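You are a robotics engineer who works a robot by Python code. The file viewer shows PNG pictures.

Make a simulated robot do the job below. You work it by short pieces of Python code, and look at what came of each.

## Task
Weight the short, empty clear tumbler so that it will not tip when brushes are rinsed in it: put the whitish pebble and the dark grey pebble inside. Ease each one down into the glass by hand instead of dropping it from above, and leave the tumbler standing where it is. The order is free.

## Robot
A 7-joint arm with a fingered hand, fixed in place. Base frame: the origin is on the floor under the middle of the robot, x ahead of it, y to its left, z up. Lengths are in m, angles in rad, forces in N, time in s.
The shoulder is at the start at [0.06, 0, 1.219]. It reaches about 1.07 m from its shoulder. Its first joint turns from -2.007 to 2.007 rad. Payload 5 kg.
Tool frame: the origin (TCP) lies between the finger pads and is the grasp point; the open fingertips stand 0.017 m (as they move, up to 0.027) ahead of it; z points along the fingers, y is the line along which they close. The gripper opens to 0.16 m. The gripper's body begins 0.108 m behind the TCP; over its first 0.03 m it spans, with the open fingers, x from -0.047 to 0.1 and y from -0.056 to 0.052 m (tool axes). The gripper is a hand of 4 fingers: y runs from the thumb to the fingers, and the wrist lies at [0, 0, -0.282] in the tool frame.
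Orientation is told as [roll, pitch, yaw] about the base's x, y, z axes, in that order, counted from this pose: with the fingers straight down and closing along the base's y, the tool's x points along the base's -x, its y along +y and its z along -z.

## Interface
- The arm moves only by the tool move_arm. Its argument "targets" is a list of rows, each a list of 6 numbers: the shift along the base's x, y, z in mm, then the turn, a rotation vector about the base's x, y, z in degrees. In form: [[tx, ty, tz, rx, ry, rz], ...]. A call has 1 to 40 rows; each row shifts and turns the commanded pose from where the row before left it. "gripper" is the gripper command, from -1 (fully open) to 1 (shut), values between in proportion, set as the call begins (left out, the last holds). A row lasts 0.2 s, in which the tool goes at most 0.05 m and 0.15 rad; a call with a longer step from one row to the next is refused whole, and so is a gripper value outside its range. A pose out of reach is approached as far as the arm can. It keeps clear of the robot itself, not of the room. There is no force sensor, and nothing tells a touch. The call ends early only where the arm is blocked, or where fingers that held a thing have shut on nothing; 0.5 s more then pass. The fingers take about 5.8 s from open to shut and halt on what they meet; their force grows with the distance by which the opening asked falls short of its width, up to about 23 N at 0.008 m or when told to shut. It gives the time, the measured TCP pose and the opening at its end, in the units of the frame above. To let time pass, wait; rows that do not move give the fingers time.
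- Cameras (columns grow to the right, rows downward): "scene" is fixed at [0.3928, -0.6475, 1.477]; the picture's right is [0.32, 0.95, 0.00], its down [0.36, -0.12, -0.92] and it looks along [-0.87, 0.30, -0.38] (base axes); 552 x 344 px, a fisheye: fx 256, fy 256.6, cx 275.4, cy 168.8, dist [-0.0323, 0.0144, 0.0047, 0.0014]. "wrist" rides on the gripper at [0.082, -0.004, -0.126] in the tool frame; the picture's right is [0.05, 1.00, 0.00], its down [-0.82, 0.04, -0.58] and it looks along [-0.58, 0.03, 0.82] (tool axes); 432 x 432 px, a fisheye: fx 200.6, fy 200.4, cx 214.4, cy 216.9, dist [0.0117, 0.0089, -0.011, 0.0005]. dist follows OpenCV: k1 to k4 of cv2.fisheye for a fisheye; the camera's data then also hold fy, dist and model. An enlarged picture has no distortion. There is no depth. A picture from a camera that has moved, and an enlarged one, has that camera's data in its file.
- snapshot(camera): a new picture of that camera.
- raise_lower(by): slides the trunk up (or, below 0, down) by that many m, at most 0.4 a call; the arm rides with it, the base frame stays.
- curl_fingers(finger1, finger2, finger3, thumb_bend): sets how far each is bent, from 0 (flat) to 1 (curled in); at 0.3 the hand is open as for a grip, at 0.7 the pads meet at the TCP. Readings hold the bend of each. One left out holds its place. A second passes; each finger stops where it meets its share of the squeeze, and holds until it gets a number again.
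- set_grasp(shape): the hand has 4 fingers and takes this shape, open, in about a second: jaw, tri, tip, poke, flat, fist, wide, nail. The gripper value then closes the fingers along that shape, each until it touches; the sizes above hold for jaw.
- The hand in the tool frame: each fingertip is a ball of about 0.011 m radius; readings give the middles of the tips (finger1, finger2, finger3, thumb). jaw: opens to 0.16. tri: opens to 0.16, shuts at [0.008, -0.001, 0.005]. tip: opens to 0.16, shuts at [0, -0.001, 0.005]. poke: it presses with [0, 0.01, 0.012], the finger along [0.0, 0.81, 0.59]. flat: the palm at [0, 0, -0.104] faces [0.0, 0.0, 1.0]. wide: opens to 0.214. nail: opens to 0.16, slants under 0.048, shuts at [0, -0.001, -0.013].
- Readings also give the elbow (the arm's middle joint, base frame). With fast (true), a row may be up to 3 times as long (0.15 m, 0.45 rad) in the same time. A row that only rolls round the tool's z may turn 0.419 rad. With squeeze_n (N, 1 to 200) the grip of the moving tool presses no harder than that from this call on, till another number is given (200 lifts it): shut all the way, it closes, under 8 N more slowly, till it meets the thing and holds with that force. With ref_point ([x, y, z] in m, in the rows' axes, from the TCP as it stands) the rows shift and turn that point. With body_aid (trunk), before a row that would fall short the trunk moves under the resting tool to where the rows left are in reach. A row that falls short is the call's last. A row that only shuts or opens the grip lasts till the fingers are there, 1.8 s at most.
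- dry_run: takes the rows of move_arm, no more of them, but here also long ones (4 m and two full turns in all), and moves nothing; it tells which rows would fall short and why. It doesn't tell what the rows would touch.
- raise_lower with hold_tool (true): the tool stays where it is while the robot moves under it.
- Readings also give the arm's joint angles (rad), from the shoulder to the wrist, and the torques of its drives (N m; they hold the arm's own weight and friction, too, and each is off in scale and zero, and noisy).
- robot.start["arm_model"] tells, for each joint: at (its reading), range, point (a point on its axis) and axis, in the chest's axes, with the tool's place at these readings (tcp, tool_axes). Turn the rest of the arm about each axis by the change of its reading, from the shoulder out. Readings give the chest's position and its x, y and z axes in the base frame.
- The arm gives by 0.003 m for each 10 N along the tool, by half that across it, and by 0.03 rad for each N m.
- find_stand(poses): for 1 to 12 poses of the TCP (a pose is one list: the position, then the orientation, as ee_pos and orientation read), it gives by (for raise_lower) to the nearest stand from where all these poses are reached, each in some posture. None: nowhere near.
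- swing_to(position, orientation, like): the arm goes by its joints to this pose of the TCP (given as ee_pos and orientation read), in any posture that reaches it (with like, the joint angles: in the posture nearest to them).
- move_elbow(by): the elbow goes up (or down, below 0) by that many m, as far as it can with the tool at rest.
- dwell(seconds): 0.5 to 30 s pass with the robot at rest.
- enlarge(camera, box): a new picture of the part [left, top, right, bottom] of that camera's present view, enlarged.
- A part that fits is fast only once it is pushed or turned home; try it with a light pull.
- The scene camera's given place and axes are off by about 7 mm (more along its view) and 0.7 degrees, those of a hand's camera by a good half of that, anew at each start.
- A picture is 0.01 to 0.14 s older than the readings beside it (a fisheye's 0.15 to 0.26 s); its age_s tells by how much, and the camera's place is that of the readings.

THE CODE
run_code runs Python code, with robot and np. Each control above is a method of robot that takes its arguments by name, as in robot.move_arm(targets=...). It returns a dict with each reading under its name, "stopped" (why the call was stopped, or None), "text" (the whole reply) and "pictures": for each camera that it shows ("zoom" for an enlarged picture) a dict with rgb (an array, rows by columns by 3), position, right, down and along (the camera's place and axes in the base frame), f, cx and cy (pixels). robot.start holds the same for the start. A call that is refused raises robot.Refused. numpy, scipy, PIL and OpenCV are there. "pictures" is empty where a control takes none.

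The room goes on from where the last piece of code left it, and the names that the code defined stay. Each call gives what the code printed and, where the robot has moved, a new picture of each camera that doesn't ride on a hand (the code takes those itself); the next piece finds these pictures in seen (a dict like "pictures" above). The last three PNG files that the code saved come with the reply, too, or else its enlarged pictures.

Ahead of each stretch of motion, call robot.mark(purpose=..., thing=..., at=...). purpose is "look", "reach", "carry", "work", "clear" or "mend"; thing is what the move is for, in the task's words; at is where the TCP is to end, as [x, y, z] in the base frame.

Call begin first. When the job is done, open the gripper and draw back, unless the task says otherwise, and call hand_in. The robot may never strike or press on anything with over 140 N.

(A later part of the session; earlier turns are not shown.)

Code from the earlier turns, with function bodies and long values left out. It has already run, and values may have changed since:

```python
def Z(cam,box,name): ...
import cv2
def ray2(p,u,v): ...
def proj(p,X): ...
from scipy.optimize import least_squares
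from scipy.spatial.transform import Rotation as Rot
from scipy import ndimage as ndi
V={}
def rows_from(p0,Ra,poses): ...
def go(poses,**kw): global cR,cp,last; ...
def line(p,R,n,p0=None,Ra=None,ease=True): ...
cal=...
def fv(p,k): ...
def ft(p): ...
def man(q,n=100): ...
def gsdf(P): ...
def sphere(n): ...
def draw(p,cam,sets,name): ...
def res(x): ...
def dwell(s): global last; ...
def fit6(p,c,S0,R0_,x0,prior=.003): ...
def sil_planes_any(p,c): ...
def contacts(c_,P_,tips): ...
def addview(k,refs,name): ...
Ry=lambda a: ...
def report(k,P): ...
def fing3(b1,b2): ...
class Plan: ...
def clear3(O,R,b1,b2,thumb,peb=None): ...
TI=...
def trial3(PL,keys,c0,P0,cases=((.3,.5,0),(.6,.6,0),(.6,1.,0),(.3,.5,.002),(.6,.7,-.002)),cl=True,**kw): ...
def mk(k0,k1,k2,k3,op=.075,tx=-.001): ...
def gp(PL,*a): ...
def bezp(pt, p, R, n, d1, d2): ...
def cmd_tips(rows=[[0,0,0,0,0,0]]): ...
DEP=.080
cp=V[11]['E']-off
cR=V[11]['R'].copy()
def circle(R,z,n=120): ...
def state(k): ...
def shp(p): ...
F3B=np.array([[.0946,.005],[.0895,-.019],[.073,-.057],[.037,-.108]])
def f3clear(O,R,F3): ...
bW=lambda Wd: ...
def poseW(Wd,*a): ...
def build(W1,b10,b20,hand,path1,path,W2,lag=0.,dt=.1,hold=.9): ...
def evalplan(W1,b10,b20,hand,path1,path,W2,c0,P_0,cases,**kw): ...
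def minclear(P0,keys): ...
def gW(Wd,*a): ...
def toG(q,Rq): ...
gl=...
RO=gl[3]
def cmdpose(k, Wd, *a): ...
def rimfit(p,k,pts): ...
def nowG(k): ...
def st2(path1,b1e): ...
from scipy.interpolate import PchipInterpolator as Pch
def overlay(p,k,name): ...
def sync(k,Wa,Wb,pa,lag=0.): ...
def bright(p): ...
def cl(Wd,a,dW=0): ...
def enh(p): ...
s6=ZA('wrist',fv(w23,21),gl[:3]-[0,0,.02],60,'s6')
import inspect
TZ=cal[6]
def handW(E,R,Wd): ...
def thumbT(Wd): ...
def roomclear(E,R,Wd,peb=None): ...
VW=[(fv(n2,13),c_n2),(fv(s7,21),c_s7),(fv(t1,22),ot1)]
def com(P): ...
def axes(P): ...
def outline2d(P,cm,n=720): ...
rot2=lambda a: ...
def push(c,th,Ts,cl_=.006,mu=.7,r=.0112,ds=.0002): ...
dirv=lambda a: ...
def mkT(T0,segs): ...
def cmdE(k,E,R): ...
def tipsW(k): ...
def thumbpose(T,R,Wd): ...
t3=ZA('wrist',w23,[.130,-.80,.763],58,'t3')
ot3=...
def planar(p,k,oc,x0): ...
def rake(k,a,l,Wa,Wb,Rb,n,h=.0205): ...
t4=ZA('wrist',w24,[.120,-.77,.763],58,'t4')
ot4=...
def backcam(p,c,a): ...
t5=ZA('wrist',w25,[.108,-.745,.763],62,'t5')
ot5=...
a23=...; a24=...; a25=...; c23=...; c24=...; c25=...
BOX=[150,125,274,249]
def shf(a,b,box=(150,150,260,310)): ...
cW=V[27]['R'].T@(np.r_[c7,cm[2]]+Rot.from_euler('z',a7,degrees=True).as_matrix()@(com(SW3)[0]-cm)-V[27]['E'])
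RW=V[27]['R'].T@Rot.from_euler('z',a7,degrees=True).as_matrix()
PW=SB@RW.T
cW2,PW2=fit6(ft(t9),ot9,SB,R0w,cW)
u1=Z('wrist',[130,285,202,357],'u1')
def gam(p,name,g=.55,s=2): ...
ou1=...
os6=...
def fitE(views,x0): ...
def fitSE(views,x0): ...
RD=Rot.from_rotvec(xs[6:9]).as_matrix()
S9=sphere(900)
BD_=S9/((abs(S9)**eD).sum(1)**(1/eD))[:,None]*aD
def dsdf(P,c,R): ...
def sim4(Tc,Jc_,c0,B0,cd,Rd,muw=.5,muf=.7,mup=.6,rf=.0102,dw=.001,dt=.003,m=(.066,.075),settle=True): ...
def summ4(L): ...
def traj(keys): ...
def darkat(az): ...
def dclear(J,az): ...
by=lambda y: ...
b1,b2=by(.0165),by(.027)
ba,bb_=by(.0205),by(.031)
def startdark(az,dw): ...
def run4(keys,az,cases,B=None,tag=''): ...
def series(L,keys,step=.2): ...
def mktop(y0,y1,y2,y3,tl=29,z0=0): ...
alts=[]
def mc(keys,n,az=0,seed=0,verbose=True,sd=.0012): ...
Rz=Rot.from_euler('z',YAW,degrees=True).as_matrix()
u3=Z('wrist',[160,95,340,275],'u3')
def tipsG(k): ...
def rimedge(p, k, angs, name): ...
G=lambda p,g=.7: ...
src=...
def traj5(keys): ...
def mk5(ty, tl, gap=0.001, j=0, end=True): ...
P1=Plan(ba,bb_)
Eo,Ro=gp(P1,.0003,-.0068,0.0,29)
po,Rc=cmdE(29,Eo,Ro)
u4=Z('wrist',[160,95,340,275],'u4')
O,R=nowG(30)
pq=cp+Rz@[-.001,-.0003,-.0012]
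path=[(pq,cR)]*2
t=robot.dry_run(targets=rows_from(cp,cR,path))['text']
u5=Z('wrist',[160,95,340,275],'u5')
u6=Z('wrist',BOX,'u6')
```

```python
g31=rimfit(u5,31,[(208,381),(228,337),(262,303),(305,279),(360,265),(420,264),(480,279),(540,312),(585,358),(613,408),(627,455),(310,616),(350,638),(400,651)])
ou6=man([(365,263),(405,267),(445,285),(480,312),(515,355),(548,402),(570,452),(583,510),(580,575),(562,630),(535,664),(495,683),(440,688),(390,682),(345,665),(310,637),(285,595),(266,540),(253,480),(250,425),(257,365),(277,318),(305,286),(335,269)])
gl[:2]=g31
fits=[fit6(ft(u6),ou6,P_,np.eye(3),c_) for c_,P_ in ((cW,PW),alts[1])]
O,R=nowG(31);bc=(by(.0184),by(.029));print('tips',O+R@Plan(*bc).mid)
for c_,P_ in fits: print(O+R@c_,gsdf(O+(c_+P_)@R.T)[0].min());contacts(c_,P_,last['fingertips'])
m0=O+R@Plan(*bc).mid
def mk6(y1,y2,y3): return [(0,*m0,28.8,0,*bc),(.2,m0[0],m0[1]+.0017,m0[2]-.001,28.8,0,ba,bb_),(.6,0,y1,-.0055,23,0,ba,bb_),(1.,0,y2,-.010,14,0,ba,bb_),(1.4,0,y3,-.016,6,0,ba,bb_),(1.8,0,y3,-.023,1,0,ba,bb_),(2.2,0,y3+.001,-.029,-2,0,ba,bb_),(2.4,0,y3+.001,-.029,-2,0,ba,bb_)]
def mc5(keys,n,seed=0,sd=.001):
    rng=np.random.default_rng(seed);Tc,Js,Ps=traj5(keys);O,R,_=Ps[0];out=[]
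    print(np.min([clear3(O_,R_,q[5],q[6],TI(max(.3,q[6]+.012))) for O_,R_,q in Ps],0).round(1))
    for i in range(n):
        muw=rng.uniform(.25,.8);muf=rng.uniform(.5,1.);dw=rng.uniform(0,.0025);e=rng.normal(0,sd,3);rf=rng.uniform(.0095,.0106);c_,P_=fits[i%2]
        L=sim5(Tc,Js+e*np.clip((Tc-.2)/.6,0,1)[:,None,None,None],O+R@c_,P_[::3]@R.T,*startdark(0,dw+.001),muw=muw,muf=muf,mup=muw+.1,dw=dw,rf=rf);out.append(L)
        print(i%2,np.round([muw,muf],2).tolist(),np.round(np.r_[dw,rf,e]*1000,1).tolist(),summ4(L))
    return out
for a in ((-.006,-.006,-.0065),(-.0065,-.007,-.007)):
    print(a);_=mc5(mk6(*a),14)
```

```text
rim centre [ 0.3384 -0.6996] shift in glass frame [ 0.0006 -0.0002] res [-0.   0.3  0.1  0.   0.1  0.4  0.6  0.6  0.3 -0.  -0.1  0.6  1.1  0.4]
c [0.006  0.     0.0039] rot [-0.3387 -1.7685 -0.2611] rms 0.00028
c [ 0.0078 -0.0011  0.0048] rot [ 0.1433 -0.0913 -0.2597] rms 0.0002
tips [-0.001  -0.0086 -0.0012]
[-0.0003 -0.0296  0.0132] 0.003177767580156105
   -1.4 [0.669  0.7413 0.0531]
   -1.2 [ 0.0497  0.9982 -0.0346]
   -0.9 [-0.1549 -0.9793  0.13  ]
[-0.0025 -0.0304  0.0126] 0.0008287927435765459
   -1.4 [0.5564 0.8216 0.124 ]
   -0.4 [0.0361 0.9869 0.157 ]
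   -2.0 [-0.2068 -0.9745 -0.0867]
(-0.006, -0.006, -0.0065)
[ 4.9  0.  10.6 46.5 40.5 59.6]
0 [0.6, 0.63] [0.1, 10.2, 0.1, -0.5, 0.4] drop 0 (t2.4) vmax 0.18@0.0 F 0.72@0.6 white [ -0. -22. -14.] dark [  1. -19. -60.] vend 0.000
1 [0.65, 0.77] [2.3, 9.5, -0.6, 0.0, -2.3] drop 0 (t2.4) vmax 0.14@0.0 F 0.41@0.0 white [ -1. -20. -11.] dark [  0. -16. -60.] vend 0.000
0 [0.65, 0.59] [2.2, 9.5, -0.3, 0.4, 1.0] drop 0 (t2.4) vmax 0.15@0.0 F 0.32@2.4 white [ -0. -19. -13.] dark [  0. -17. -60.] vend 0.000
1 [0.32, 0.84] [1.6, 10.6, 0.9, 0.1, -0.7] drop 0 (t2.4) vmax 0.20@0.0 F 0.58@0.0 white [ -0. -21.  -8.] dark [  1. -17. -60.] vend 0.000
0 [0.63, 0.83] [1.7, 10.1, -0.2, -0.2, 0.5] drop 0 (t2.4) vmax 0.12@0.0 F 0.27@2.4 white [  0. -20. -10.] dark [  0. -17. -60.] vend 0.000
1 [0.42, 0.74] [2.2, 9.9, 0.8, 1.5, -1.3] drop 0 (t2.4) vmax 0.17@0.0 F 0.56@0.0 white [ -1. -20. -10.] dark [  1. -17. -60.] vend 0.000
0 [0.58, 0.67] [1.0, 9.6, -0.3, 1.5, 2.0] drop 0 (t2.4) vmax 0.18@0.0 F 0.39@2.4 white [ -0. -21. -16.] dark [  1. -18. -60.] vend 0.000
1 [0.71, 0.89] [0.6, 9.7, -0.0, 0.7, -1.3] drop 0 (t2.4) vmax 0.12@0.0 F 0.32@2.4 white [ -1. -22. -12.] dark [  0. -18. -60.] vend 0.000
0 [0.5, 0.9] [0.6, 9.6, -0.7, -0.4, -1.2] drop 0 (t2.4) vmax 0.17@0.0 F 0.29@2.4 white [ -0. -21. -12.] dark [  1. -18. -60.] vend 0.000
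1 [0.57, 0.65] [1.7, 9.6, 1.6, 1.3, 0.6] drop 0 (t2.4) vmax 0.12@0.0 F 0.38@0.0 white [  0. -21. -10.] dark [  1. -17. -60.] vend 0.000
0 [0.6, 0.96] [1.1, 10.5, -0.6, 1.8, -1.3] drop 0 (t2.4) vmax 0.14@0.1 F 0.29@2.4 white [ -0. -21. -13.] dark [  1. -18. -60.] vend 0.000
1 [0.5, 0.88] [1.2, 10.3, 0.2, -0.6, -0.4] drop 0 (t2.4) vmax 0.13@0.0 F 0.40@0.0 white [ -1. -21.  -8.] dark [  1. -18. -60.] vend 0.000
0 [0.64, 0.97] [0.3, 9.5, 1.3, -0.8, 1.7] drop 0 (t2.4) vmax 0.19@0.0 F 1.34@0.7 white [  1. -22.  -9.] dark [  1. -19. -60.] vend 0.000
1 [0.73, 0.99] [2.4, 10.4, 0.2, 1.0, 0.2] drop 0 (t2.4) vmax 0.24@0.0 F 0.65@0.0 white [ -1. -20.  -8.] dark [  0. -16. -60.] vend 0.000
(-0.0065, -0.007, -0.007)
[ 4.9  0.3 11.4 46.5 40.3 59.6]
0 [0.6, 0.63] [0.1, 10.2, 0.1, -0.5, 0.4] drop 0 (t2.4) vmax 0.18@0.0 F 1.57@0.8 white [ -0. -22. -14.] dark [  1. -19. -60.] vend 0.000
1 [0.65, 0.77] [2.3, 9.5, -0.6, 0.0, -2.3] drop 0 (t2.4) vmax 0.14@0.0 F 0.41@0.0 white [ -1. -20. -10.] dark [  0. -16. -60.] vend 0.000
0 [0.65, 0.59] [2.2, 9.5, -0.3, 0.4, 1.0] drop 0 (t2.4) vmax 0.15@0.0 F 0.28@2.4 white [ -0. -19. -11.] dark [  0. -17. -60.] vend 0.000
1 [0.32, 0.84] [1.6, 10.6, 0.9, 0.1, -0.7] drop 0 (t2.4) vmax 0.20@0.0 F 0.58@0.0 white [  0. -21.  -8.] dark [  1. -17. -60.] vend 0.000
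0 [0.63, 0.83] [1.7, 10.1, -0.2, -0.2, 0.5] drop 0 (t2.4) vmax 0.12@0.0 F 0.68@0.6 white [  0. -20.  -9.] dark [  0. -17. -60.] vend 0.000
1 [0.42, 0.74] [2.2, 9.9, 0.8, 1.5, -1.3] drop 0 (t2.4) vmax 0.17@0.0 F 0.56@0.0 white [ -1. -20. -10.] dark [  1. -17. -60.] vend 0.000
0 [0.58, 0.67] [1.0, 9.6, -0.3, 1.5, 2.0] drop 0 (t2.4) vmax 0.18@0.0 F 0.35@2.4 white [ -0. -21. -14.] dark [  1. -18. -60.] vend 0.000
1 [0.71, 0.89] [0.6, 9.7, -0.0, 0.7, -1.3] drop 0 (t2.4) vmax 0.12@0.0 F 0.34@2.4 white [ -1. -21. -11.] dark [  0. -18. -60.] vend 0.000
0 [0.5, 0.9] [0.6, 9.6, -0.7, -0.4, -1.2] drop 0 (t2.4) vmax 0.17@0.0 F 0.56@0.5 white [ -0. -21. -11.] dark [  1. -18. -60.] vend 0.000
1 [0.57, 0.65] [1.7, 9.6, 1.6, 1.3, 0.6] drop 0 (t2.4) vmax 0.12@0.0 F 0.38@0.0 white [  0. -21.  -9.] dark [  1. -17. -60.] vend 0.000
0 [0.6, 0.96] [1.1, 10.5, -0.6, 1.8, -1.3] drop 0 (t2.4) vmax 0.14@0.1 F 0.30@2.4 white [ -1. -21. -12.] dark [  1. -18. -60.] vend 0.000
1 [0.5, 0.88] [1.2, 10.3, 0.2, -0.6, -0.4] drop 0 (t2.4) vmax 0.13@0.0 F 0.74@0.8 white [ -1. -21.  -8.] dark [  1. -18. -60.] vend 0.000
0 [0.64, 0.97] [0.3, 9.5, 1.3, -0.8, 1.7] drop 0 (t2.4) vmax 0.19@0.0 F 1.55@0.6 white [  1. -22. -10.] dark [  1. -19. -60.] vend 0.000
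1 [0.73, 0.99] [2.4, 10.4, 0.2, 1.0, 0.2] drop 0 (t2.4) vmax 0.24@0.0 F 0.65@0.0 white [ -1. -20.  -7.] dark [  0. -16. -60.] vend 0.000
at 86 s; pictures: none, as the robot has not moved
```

```python
kf=np.array([(0,m0[0]+.0006,m0[1]+.0017,m0[2]-.001,28.8),(.2,-.0004,-.0068,-.0026,27.3),(.6,-.0004,-.0065,-.005,21),(1.,-.0004,-.0065,-.010,12),(1.4,-.0004,-.0068,-.016,4),(1.8,-.0004,-.0068,-.0235,-1),(2.2,-.0004,-.006,-.0285,-3)])
f=Pch(kf[:,0],kf[:,1:]);path=[]
offm=np.mean([V[k]['E']-V[k]['cmd'] for k in (29,30,31)],0);print(offm,V[18]['E']-V[18]['cmd'],V[17]['E']-V[17]['cmd'])
for t in np.arange(.2,2.21,.2):
    a=f(t);E,R=gp(P1,*a);p,Rc=cmdE(31,E,R);s=min(1,t/.8);path.append((p*(1-s)+(E-offm)*s,Rc));O,Rq=P1.pose(*a)
    print(round(t,1),clear3(O,Rq,ba,bb_,TI(.61)).round(1),f3clear(O,Rq,F3B),dclear(O+fing3(ba,bb_)@Rq.T,0))
t=robot.dry_run(targets=rows_from(cp,cR,path))['text'];assert t.startswith('every'),t
go(path,gripper=1-2*.0375/.16)
w32=addview(32,[18,21,31],'w32');V[32]['cR']=cR.copy()
u7=Z('wrist',[160,115,340,295],'u7');u8=Z('wrist',[175,155,285,265],'u8')
draw(G(u7),fv(u7,32),[(circle(RO,gl[2]),(0,255,255),0),(circle(gl[4],cal[6]),(255,255,0),0)],'o1');print(tipsG(32))
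```

```text
[ 0.002   0.0006 -0.0004] [ 0.0025  0.0024 -0.0014] [ 0.003   0.0014 -0.0005]
0.2 [  5.5   1.5  19.6 105.1  48.2  61.3] (25.2, 56.7) [29.5, 28.7]
0.4 [  6.2   1.7  17.6 101.3  48.5  64.1] (25.7, 57.9) [28.6, 27.8]
0.6 [ 7.   1.9 15.1 95.9 48.7 67.7] (25.9, 59.3) [27.2, 26.4]
0.8 [ 7.9  2.1 12.7 88.9 48.6 71.7] (25.6, 60.8) [25.1, 24.3]
1.0 [ 8.3  2.2 11.2 81.  48.2 75.5] (25.2, 61.9) [22.5, 21.7]
1.2 [ 8.1  2.4 11.7 73.4 47.4 78.8] (24.6, 62.8) [19.9, 18.9]
1.4 [ 7.9  2.4 12.8 66.1 46.3 80.9] (23.9, 62.9) [16.9, 15.9]
1.6 [ 7.6  2.2 13.5 59.1 44.6 81.1] (22.8, 61.6) [13.4, 12.3]
1.8 [ 7.4  1.9 13.9 53.2 42.8 80.3] (21.6, 59.8) [10.0, 8.9]
2.0 [ 7.4  1.6 13.9 48.9 41.4 79.3] (20.8, 58.1) [7.7, 6.6]
2.2 [ 7.4  1.  13.5 45.9 40.4 78. ] (20.2, 56.5) [5.9, 4.7]
{'stopped': None, 'time': 88.5, 'ee_pos': [0.3705, -0.6845, 0.8181], 'orientation': [0.048, 0.013, 1.473], 'width': 0.0334, 'bend': [0.65, 0.6, 0.27, 0.61], 'fingertips': [[0.0297, 0.021, 0.0059], [0.0001, 0.0309, 0.0063], [-0.03, 0.0938, 0.0045], [-0.0001, -0.0285, 0.0041]], 'joint angles': [1.126, 1.405, -0.003, 0.644, -0.414, 1.304, 1.77], 'joint torques': [0.44, -37.36, 0.61, -11.74, -0.02, 0.06, -0.05]}
cam-derived tcp [ 0.3726 -0.6856  0.8164] cmd [ 0.3697 -0.6865  0.8178] rot err deg [ 0.2554  0.2755 -0.1601]
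cal [-0.005   0.0028  0.0018 -0.0011 -0.0025 -0.0028  0.7495] matches [81, 71, 25] E [ 0.3718 -0.685   0.8167] E-cmd [ 0.0021  0.0015 -0.001 ]
u7 1.92 times; it has an f, cx and cy of its own (432, 432, 3) {'position': [0.3747, -0.7663, 0.9429], 'right': [-0.9979, 0.0435, 0.0484], 'down': [0.0633, 0.8213, 0.567], 'along': [-0.015, 0.5688, -0.8223], 'f': 384.4, 'cx': 120.7, 'cy': 249.3, 'age_s': 0.17}
u8 3.66 times; it has an f, cx and cy of its own (432, 432, 3) {'position': [0.3747, -0.7663, 0.9429], 'right': [-0.9979, 0.0435, 0.0484], 'down': [0.0633, 0.8213, 0.567], 'along': [-0.015, 0.5688, -0.8223], 'f': 734.9, 'cx': 152.1, 'cy': 244.2, 'age_s': 0.17}
[[-0.015  -0.006  -0.0288]
 [ 0.0162 -0.0065 -0.0291]
 [ 0.0655  0.0427 -0.0246]
 [-0.0033 -0.0626 -0.0298]]
at 89 s; pictures: scene, u7.png, u8.png, o1.png
```

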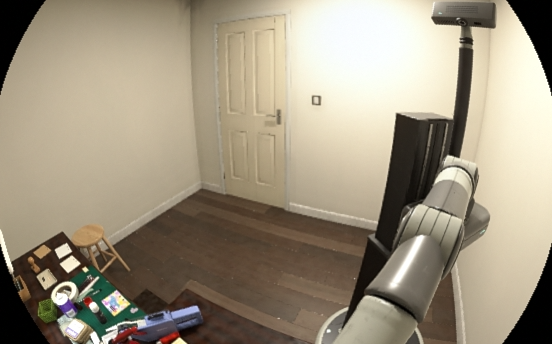

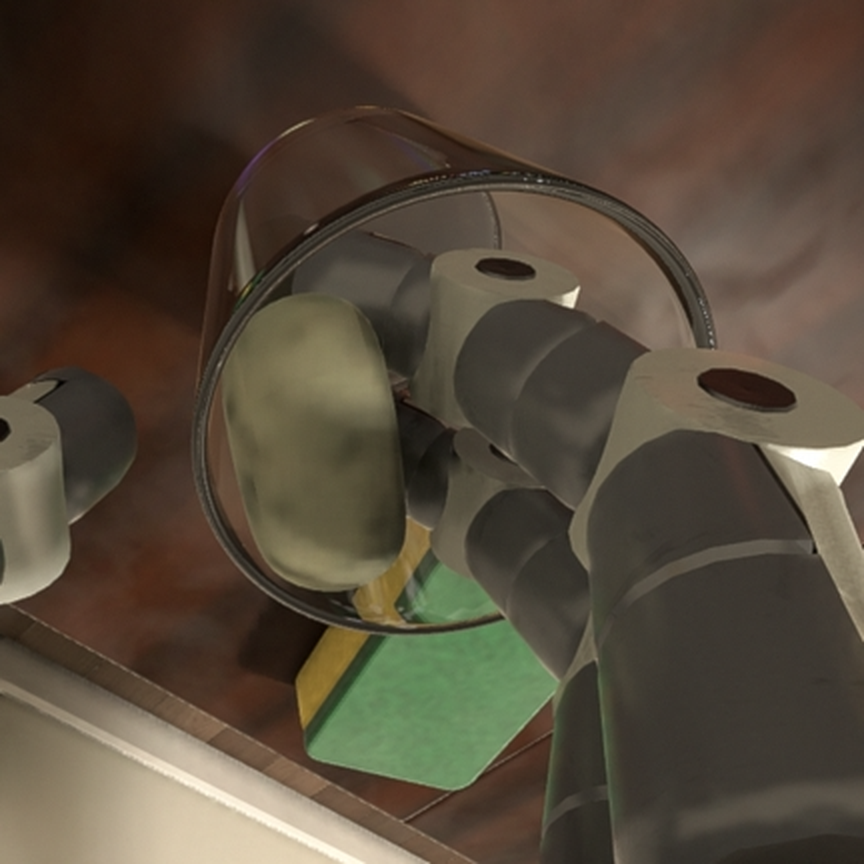

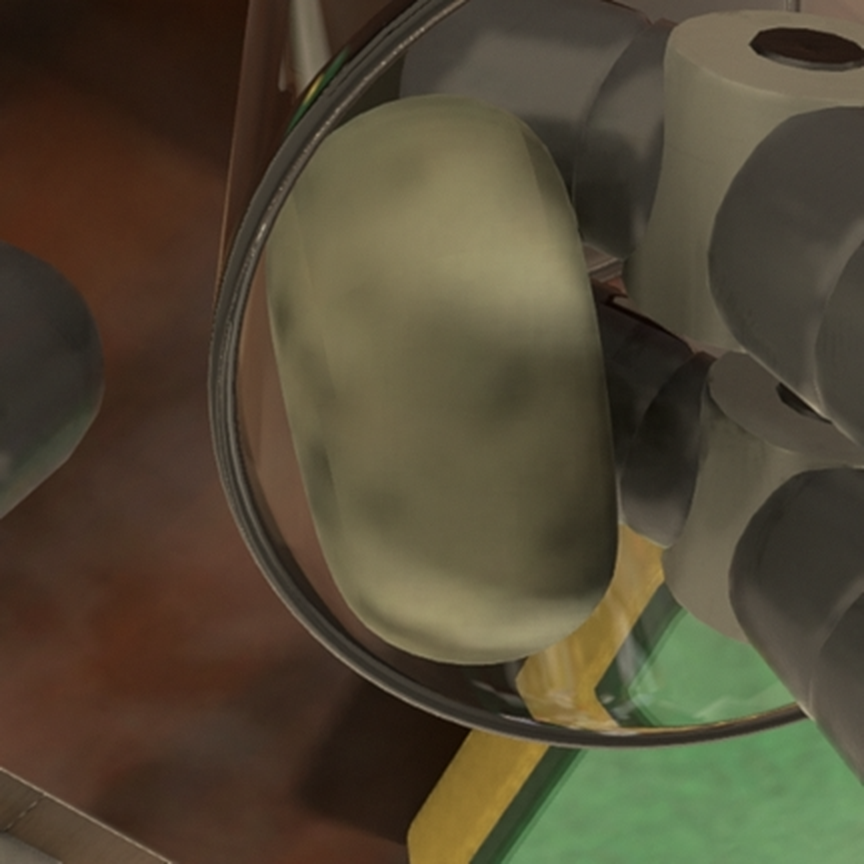

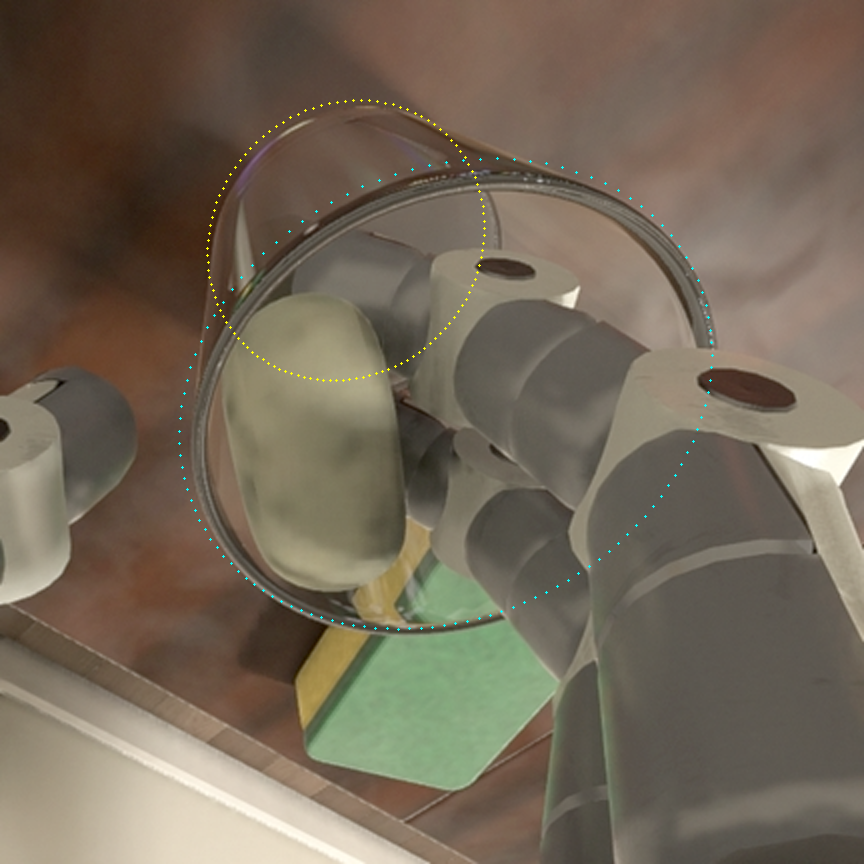

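```python
g32=rimfit(u7,32,[(192,440),(198,380),(222,320),(270,260),(330,215),(400,183),(480,171),(560,177),(630,207),(685,255),(712,310),(718,345),(205,515),(245,578),(310,618),(390,635),(470,628)])
gl[:2]=g32
ou8=man([(440,95),(490,103),(535,133),(565,180),(585,250),(600,340),(612,430),(618,510),(615,575),(590,620),(545,649),(480,664),(420,656),(370,630),(338,585),(315,520),(295,440),(277,360),(267,290),(270,235),(290,185),(330,135),(385,105)])
def fit6f(p,c,S0,R0_,x0):
    N_,h=sil_planes_any(p,c)
    def res(x): return np.r_[((S0@(Rot.from_rotvec(x[3:]).as_matrix()@R0_).T+x[:3])@N_.T).max(0)-h,x[3:]*.002]
    s=least_squares(res,np.r_[x0,0,0,0],x_scale=[.01]*3+[1]*3,diff_step=None);Rr=Rot.from_rotvec(s.x[3:]).as_matrix()@R0_;print('rms',np.std(s.fun).round(5),'rot',np.degrees(s.x[3:]));return s.x[:3],Rr
def fg(p,k):
    q=fv(p,k);q['position']=Rz.T@(np.array(q['position'])-gl[:3])
    for n in ('right','down','along'): q[n]=Rz.T@np.array(q[n])
    return q
O31,R31=nowG(31);fit32=[]
for c_,P_ in fits:
    cc,Rr=fit6f(fg(u8,32),ou8,P_,Rot.from_euler('x',-50,degrees=True).as_matrix()@R31,np.array([0,-.02,-.012]));P=P_@Rr.T;fit32.append((cc,P));Rw=Rr@RW
    print(cc,'roll',np.degrees(np.arctan2(Rw[1,2],Rw[2,2])),Rw[:,0],'z range',(cc+P)[:,2].min(),(cc+P)[:,2].max(),'wall',[gsdf((cc+P)[sg*P[:,0]>0])[0].min().round(4) for sg in (-1,1)])
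O,R=nowG(32);print(tipsG(32),O+R@P1.mid,clear3(O,R,ba,bb_,TI(.62)))
draw(G(u8),fg(u8,32),[(c+P,col,1) for (c,P),col in zip(fit32,((255,0,0),(0,255,0)))],'o1')
u9=Z('wrist',[185,140,265,220],'u9');gam(u9,'u9',.55)
```

```text
rim centre [ 0.3372 -0.6982] shift in glass frame [0.0016 0.0008] res [-0.6 -0.   0.5  0.5  0.4  0.4 -0.1 -0.1 -0.3  0.1  0.2  0.2 -0.5  0.3  0.3  0.5  0.4]
rms 0.00069 rot [-4.1398 39.8094 -4.6631]
[-0.0136 -0.0196  0.0128] roll 86.2092146353277 [ 0.7911 -0.1017 -0.6032] z range -0.010044520794014933 0.03554479830061528 wall [np.float64(0.0027), np.float64(0.0047)]
rms 0.00077 rot [-13.8575  35.8352  -3.8658]
[-0.012  -0.0193  0.0097] roll 94.56982649801627 [ 0.8333 -0.1311 -0.537 ] z range -0.012814496368157468 0.030326386322958098 wall [np.float64(0.0023), np.float64(0.0048)]
[[-0.0166 -0.0068 -0.0288]
 [ 0.0146 -0.0073 -0.0291]
 [ 0.0639  0.0419 -0.0246]
 [-0.0049 -0.0634 -0.0298]] [-0.0011 -0.0072 -0.0292] [ 6.265   2.1395 12.8022 45.2478 38.9253 77.3603]
u9 5.04 times; it has an f, cx and cy of its own (432, 432, 3) {'position': [0.3747, -0.7663, 0.9429], 'right': [-0.9979, 0.0435, 0.0484], 'down': [0.0633, 0.8213, 0.567], 'along': [-0.015, 0.5688, -0.8223], 'f': 1010.3, 'cx': 157.5, 'cy': 415.7, 'age_s': 0.17}
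at 89 s; pictures: o1.png, u9.png
```

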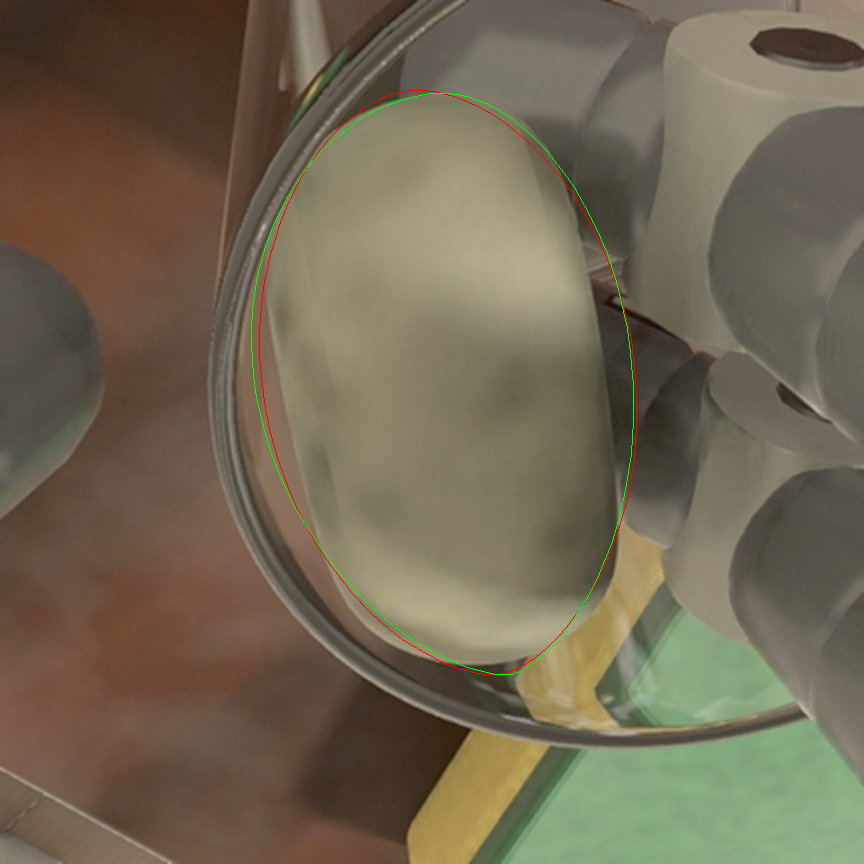

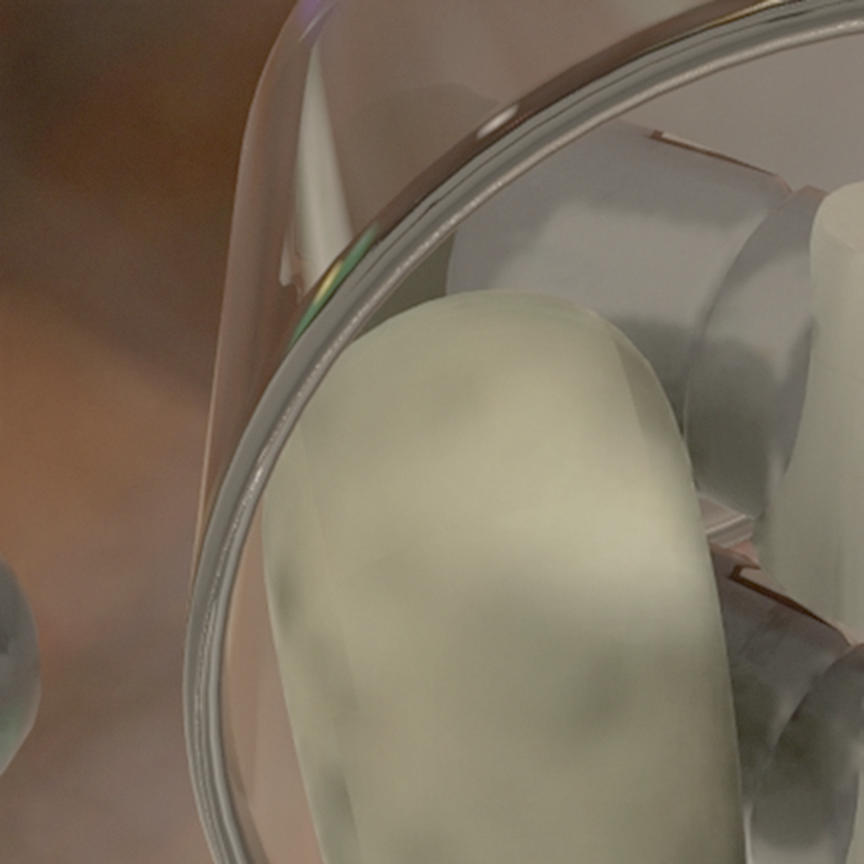

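```python
S12=sphere(1300)
def lozenge(rc,h,c,S=S12,dome=.12):
    a=np.arctan2(S[:,1],S[:,0]);r=rc[0]+sum(rc[2*i-1]*np.cos((i+1)*a)+rc[2*i]*np.sin((i+1)*a) for i in range(1,(len(rc)+1)//2))
    z=S[:,2]*c;z=np.where(abs(z)>h,np.sign(z)*(h+dome*(abs(z)-h)),z);return np.c_[S[:,0]*r,S[:,1]*r,z]
views=VW+[(backcam(fv(t3,23),c23,a23),ot3),(backcam(fv(t4,24),c24,a24),ot4),(backcam(fv(t5,25),c25,a25),ot5)]
NH=[sil_planes_any(p,c) for p,c in views];N8,h8_=sil_planes_any(fg(u8,32),ou8);S50=sphere(5000)
O,R=nowG(32);J32=O+fing3(ba,bb_)@R.T
def fdist(P,J):
    out=[]
    for f in (0,1):
        d=9
        for l in (0,1):
            a,e=J[f,l],J[f,l+1]-J[f,l];t=np.clip((P-a)@e/(e@e),0,1)[:,None];d=min(d,np.linalg.norm(P-a-t*e,axis=1).min())
        out.append(d)
    return np.array(out)
def resL(x):
    B=lozenge(x[:7],x[7],x[8],S50,x[9]);out=[]
    for i,(N_,h) in enumerate(NH):
        d=x[20+3*(i-3):23+3*(i-3)] if i>2 else np.zeros(3)
        P=B@Rot.from_rotvec([x[12],x[13],d[2]]).as_matrix().T;P=P+[x[10]+d[0],x[11]+d[1],TZ-P[:,2].min()];out.append((P@N_.T).max(0)-h)
    P=B@(Rot.from_rotvec(x[17:20]).as_matrix()@Rot.from_euler('x',-85,degrees=True).as_matrix()).T+x[14:17];resL.P=P
    resL.w=np.array([gsdf(P[sg*P[:,0]>0])[0].min() for sg in(-1,1)]);resL.f=fdist(P,J32)
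    out+=[2*((P@N8.T).max(0)-h8_),(resL.w-.0008),2*(resL.f-.0102),x[12:14]*.02,[(x[9]-.15)*.003]];return np.concatenate(out)
x0=np.r_[.022,.004,.0005,-.0005,0,.0003,0,.0115,.021,.12,.146,-.827,0,0,0,-.02,-.01,0,0,0,np.zeros(9)]
s=least_squares(resL,x0,x_scale=np.r_[[.01]*9,1,.01,.01,1,1,[.01]*3,[1]*3,[.01,.01,1]*3]);xl=s.x
print(np.std(s.fun),xl[:10],xl[14:17],np.degrees(xl[17:20]),resL.w,resL.f,resL.P[:,2].min(),resL.P[:,2].max())
draw(G(u8),fg(u8,32),[(resL.P,(0,255,0),1)],'o1')
# dark pebble, in the frame of the tumbler as it stood in views 21 and 28
gprev=np.array([.3383,-.7002,.841]);NHd=[sil_planes_any(p,c) for p,c in [(fv(u1,28),ou1),(fv(s6,21),os6)]]
ed=[ray2(fv(u3,29),*q) for q in [(348,330),(353,297),(372,266),(410,251),(448,261),(470,292),(479,335),(352,355)]]
def resD(x):
    P=lozenge(x[:5],x[5],x[6],S50,xl[9])@(Rz@Rot.from_rotvec(x[10:13]).as_matrix()@Rot.from_euler('x',-90,degrees=True).as_matrix()).T+gprev+Rz@x[7:10];resD.P=P
    H_=cv2.convexHull(((proj(fv(u3,29),P)+.5)*2-.5).astype(np.float32))
    return np.concatenate([(P@N_.T).max(0)-h for N_,h in NHd]+[[cv2.pointPolygonTest(H_,q,True)*.0005 for q in [(348,330),(353,297),(372,266),(410,251),(448,261),(470,292),(479,335),(352,355)]],[P[:,2].min()-gprev[2]+DEP,(x[6]-.026)*.3],x[10:13]*.002])
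s=least_squares(resD,np.r_[.0215,.0015,0,0,0,.014,.026,0,-.016,-.06,0,0,0],x_scale=[.01]*10+[1]*3,diff_step=None,jac=lambda x:np.stack([(resD(x+e)-resD(x-e))/(2*e.sum()) for e in np.diag([2e-5]*10+[1e-3]*3)],1));xk=s.x;resD(xk)
Pg=(resD.P-gprev)@Rz;print(np.std(s.fun),xk[:10],np.degrees(xk[10:]),[gsdf(Pg[sg*Pg[:,0]>0])[0].min() for sg in(-1,1)],Pg.min(0),Pg.max(0))
draw(G(s6),fv(s6,21),[(resD.P,(0,255,0),1)],'o2')
```

```text
0.0002619606346788625 [ 0.022   0.0041  0.     -0.0008  0.0001  0.0005  0.0004  0.0109  0.0168  0.2785] [-0.0017 -0.0191 -0.0046] [ 2.9999  8.1351 -3.1241] [0.0003 0.0016] [0.0103 0.01  ] -0.023374132144536448 0.013705310397308556
0.0006102623585461486 [ 0.0212  0.0014 -0.0002  0.0005 -0.0001  0.0109  0.0181  0.0001 -0.0149 -0.0598] [ 4.0658 -1.7554  1.1071] [np.float64(0.0025539193117854013), np.float64(0.0024099735723262274)] [-0.022  -0.028  -0.0799] [ 0.0231 -0.0018 -0.0401]
at 89 s; pictures: o1.png, o2.png
```

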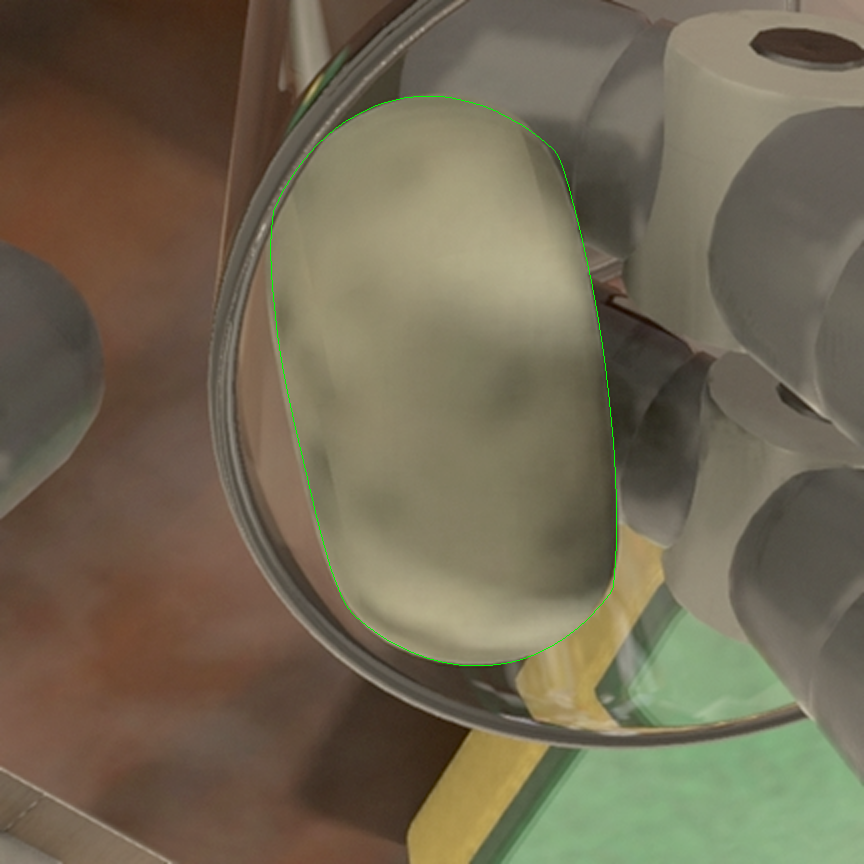

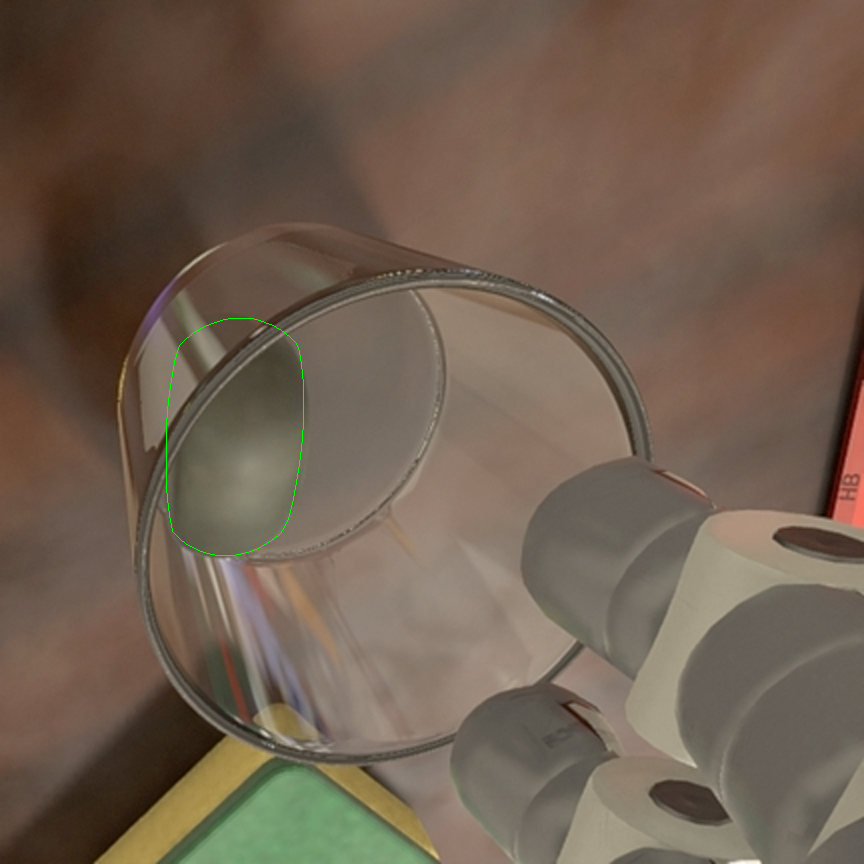

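```python
Rl=Rot.from_rotvec(xl[17:20]).as_matrix()@Rot.from_euler('x',-85,degrees=True).as_matrix()
BWl=lozenge(xl[:7],xl[7],xl[8],sphere(1000),xl[9]);cml=com(BWl)[0];BWl=(BWl-cml)@Rl.T;cWl=xl[14:17]+Rl@cml
Q4=Rot.from_euler('z',-4,degrees=True).as_matrix()
def darkshape(j):
    if j==0: P=S9*[.0228,.0155,.0201]@RD.T+[.0014,-.0152,-.06]
    if j==1:
        P=S9*[.0228,.0172,.0201];P[:,1]=np.where(P[:,1]<-.0115,-.0115+.25*(P[:,1]+.0115),P[:,1]);P=P@(Rot.from_euler('x',4,degrees=True).as_matrix()@RD).T+[.0014,-.0165,-.06]
    if j==2: P=lozenge(xk[:5],.0125,.019,S9,.28)@(Rot.from_rotvec(xk[10:13]).as_matrix()@Rot.from_euler('x',-90,degrees=True).as_matrix()).T+[.001,-.0155,-.06]
    P=P@Q4.T;P[:,2]-=P[:,2].min()+DEP+.0001;c=com(P)[0];return c,P-c
DS=[darkshape(j) for j in range(3)];ND=sphere(1500)
def usedark(j,dw):
    global BD_,HD
    c,B=DS[j];BD_=B;HD=(B@ND.T).max(0);R=Rot.from_euler('x',5,degrees=True).as_matrix();c=c.copy()
    while gsdf(c+B@R.T)[0].min()>dw: c[1]-=.0001
    while gsdf(c+B@R.T)[0].min()<dw-.0002: c[1]+=.0001
    c[2]-=(c+B@R.T)[:,2].min()+DEP+.0001;return c,R
def dsdf(P,c,R):
    q=(P-c)@R;d=np.ones(len(P));n=np.zeros_like(P);s=np.nonzero((q*q).sum(1)<.024**2)[0]
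    if len(s): A_=q[s]@ND.T-HD;i=A_.argmax(1);d[s]=A_[np.arange(len(s)),i];n[s]=ND[i]@R.T
    return d,n
m1=O+R@P1.mid
def run6(keys,cases,ser=False,tag=''):
    Tc,Js,Ps=traj(keys);out=[]
    print(tag,'wall',np.min([clear3(O_,R_,q[5],q[6],TI(max(.3,q[6]+.012))) for O_,R_,q in Ps],0).round(1),'dark',round(1000*(min(fdist(DS[1][0]+DS[1][1],J).min() for J in Js)-.011),1))
    for j,muw,muf,dw in cases:
        cd,Rd=usedark(j,dw);L=sim4(Tc,Js,cWl+[0,dw,0],BWl,cd,Rd,muw=muw,muf=muf,mup=muw+.1,dw=dw);out.append(L);print(' ',j,muw,muf,dw,summ4(L))
        if ser:
            f=ndi.uniform_filter1d(L[:,5],33)
            for t in np.arange(.2,L[-1,0],.3):
                i=np.searchsorted(L[:,0],t);Rw=L[i,11:20].reshape(3,3)@Rl;m=Js[np.searchsorted(Tc,t),:,0].mean(0);Rk_=L[i,20:29].reshape(3,3)
                print('     ',round(t,1),'tips',np.round(m*1000),'white',np.round(L[i,1:4]*1000),'roll',round(np.degrees(np.arctan2(Rw[1,2],Rw[2,2]))),'v',L[i,4].round(2),'F',f[i].round(2),'nf',int(L[i,7]),'dark',np.round(L[i,8:11]*1000),round(np.degrees(np.arctan2(Rk_[1,2],Rk_[2,2]))))
    return out
k0=(0,*m1,-3,0,ba,bb_)
E1=[k0,(.8,0,-.002,-.033,-3,0,.595,.56),(1.6,0,.003,-.033,-3,0,.54,.525),(2.4,0,.008,-.032,-3,0,.485,.485),(3.2,0,.013,-.031,-3,0,.43,.43),(3.6,0,.013,-.031,-3,0,.43,.43),(4.6,0,.013,.02,-3,0,.43,.43),(5.2,0,.013,.03,-3,0,.43,.43)]
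CS=[(j,mu,.8,dw) for j in range(3) for mu,dw in ((.3,.001),(.55,.002),(.8,.001))]
_=run6(E1,CS,tag='E1');_=run6(E1,CS[4:5],True)
```

```text
E1 wall [-0.3 -0.3 14.9 40.8 24.3 73.4] dark 3.2
  0 0.3 0.8 0.001 drop 30 (t3.9) vmax 0.69@4.0 F 0.53@2.4 white [  1.  12. -62.] dark [  4. -17. -60.] vend 0.000
  0 0.55 0.8 0.002 drop 14 (t4.0) vmax 0.34@4.2 F 0.36@2.3 white [ -9.  13. -39.] dark [  8.  -7. -61.] vend 0.000
  0 0.8 0.8 0.001 drop 7 (t4.0) vmax 0.28@4.1 F 0.28@0.0 white [-11.  12. -38.] dark [  4.  -6. -61.] vend 0.000
  1 0.3 0.8 0.001 drop 5 (t2.8) vmax 0.35@2.6 F 0.58@2.5 white [ -4. -15. -47.] dark [  7.  10. -64.] vend 0.000
  1 0.55 0.8 0.002 drop 2 (t3.6) vmax 0.38@2.5 F 0.36@2.3 white [ -5. -13. -42.] dark [  7.   7. -63.] vend 0.000
  1 0.8 0.8 0.001 drop 3 (t2.6) vmax 0.34@2.6 F 0.30@2.5 white [ -2. -16. -38.] dark [  6.  11. -64.] vend 0.000
  2 0.3 0.8 0.001 drop 15 (t2.6) vmax 0.35@2.6 F 0.58@2.5 white [ -3. -16. -49.] dark [  6.  11. -66.] vend 0.000
  2 0.55 0.8 0.002 drop 1 (t2.5) vmax 0.35@2.5 F 0.36@2.3 white [ -5. -15. -36.] dark [  7.  10. -63.] vend 0.000
  2 0.8 0.8 0.001 drop 2 (t2.6) vmax 0.34@2.6 F 0.30@2.5 white [ -2. -16. -37.] dark [  7.  11. -64.] vend 0.000
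 wall [-0.3 -0.3 14.9 40.8 24.3 73.4] dark 3.2
  1 0.55 0.8 0.002 drop 2 (t3.6) vmax 0.38@2.5 F 0.36@2.3 white [ -5. -13. -42.] dark [  7.   7. -63.] vend 0.000
      0.2 tips [ -1.  -6. -30.] white [ -2. -18.  -5.] roll 70 v 0.01 F 0.27 nf 2 dark [  2. -13. -60.] 0
      0.5 tips [ -0.  -4. -32.] white [ -2. -17.  -8.] roll 63 v 0.01 F 0.27 nf 2 dark [  6.   2. -62.] 44
      0.8 tips [  0.  -2. -33.] white [ -2. -17. -11.] roll 56 v 0.01 F 0.29 nf 2 dark [  6.  11. -63.] 75
      1.1 tips [  0.  -0. -33.] white [ -3. -16. -12.] roll 48 v 0.01 F 0.3 nf 2 dark [  5.  11. -63.] 76
      1.4 tips [  0.   2. -33.] white [ -3. -16. -13.] roll 39 v 0.01 F 0.31 nf 2 dark [  5.  11. -64.] 76
      1.7 tips [  0.   4. -33.] white [ -3. -16. -15.] roll 29 v 0.01 F 0.32 nf 2 dark [  5.  11. -64.] 76
      2.0 tips [  0.   5. -32.] white [ -4. -15. -16.] roll 15 v 0.01 F 0.34 nf 1 dark [  5.  11. -64.] 76
      2.3 tips [  0.   7. -32.] white [ -4. -15. -19.] roll -9 v 0.02 F 0.36 nf 1 dark [  5.  11. -64.] 76
      2.6 tips [  0.   9. -32.] white [ -3. -15. -38.] roll -57 v 0.0 F 0.04 nf 1 dark [  6.  10. -63.] 73
      2.9 tips [  0.  11. -31.] white [ -5. -15. -38.] roll -51 v 0.01 F 0.07 nf 1 dark [  7.   9. -63.] 73
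      3.2 tips [  0.  13. -31.] white [ -5. -14. -39.] roll -44 v 0.01 F 0.0 nf 0 dark [  7.   8. -63.] 70
      3.5 tips [  0.  13. -31.] white [ -5. -14. -40.] roll -41 v 0.0 F 0.1 nf 1 dark [  7.   8. -63.] 70
      3.8 tips [  0.  13. -21.] white [ -5. -14. -41.] roll -38 v 0.0 F 0.0 nf 0 dark [  7.   7. -63.] 68
      4.1 tips [ 0. 13. -5.] white [ -5. -14. -41.] roll -37 v 0.0 F 0.0 nf 0 dark [  7.   7. -63.] 68
      4.4 tips [ 0. 13. 10.] white [ -5. -13. -41.] roll -37 v 0.0 F 0.0 nf 0 dark [  7.   7. -63.] 68
      4.7 tips [ 0. 13. 22.] white [ -5. -13. -42.] roll -35 v 0.01 F 0.0 nf 0 dark [  7.   7. -63.] 68
      5.0 tips [ 0. 13. 27.] white [ -5. -13. -42.] roll -35 v 0.0 F 0.0 nf 0 dark [  7.   7. -63.] 68
at 89 s; pictures: none, as the robot has not moved
```

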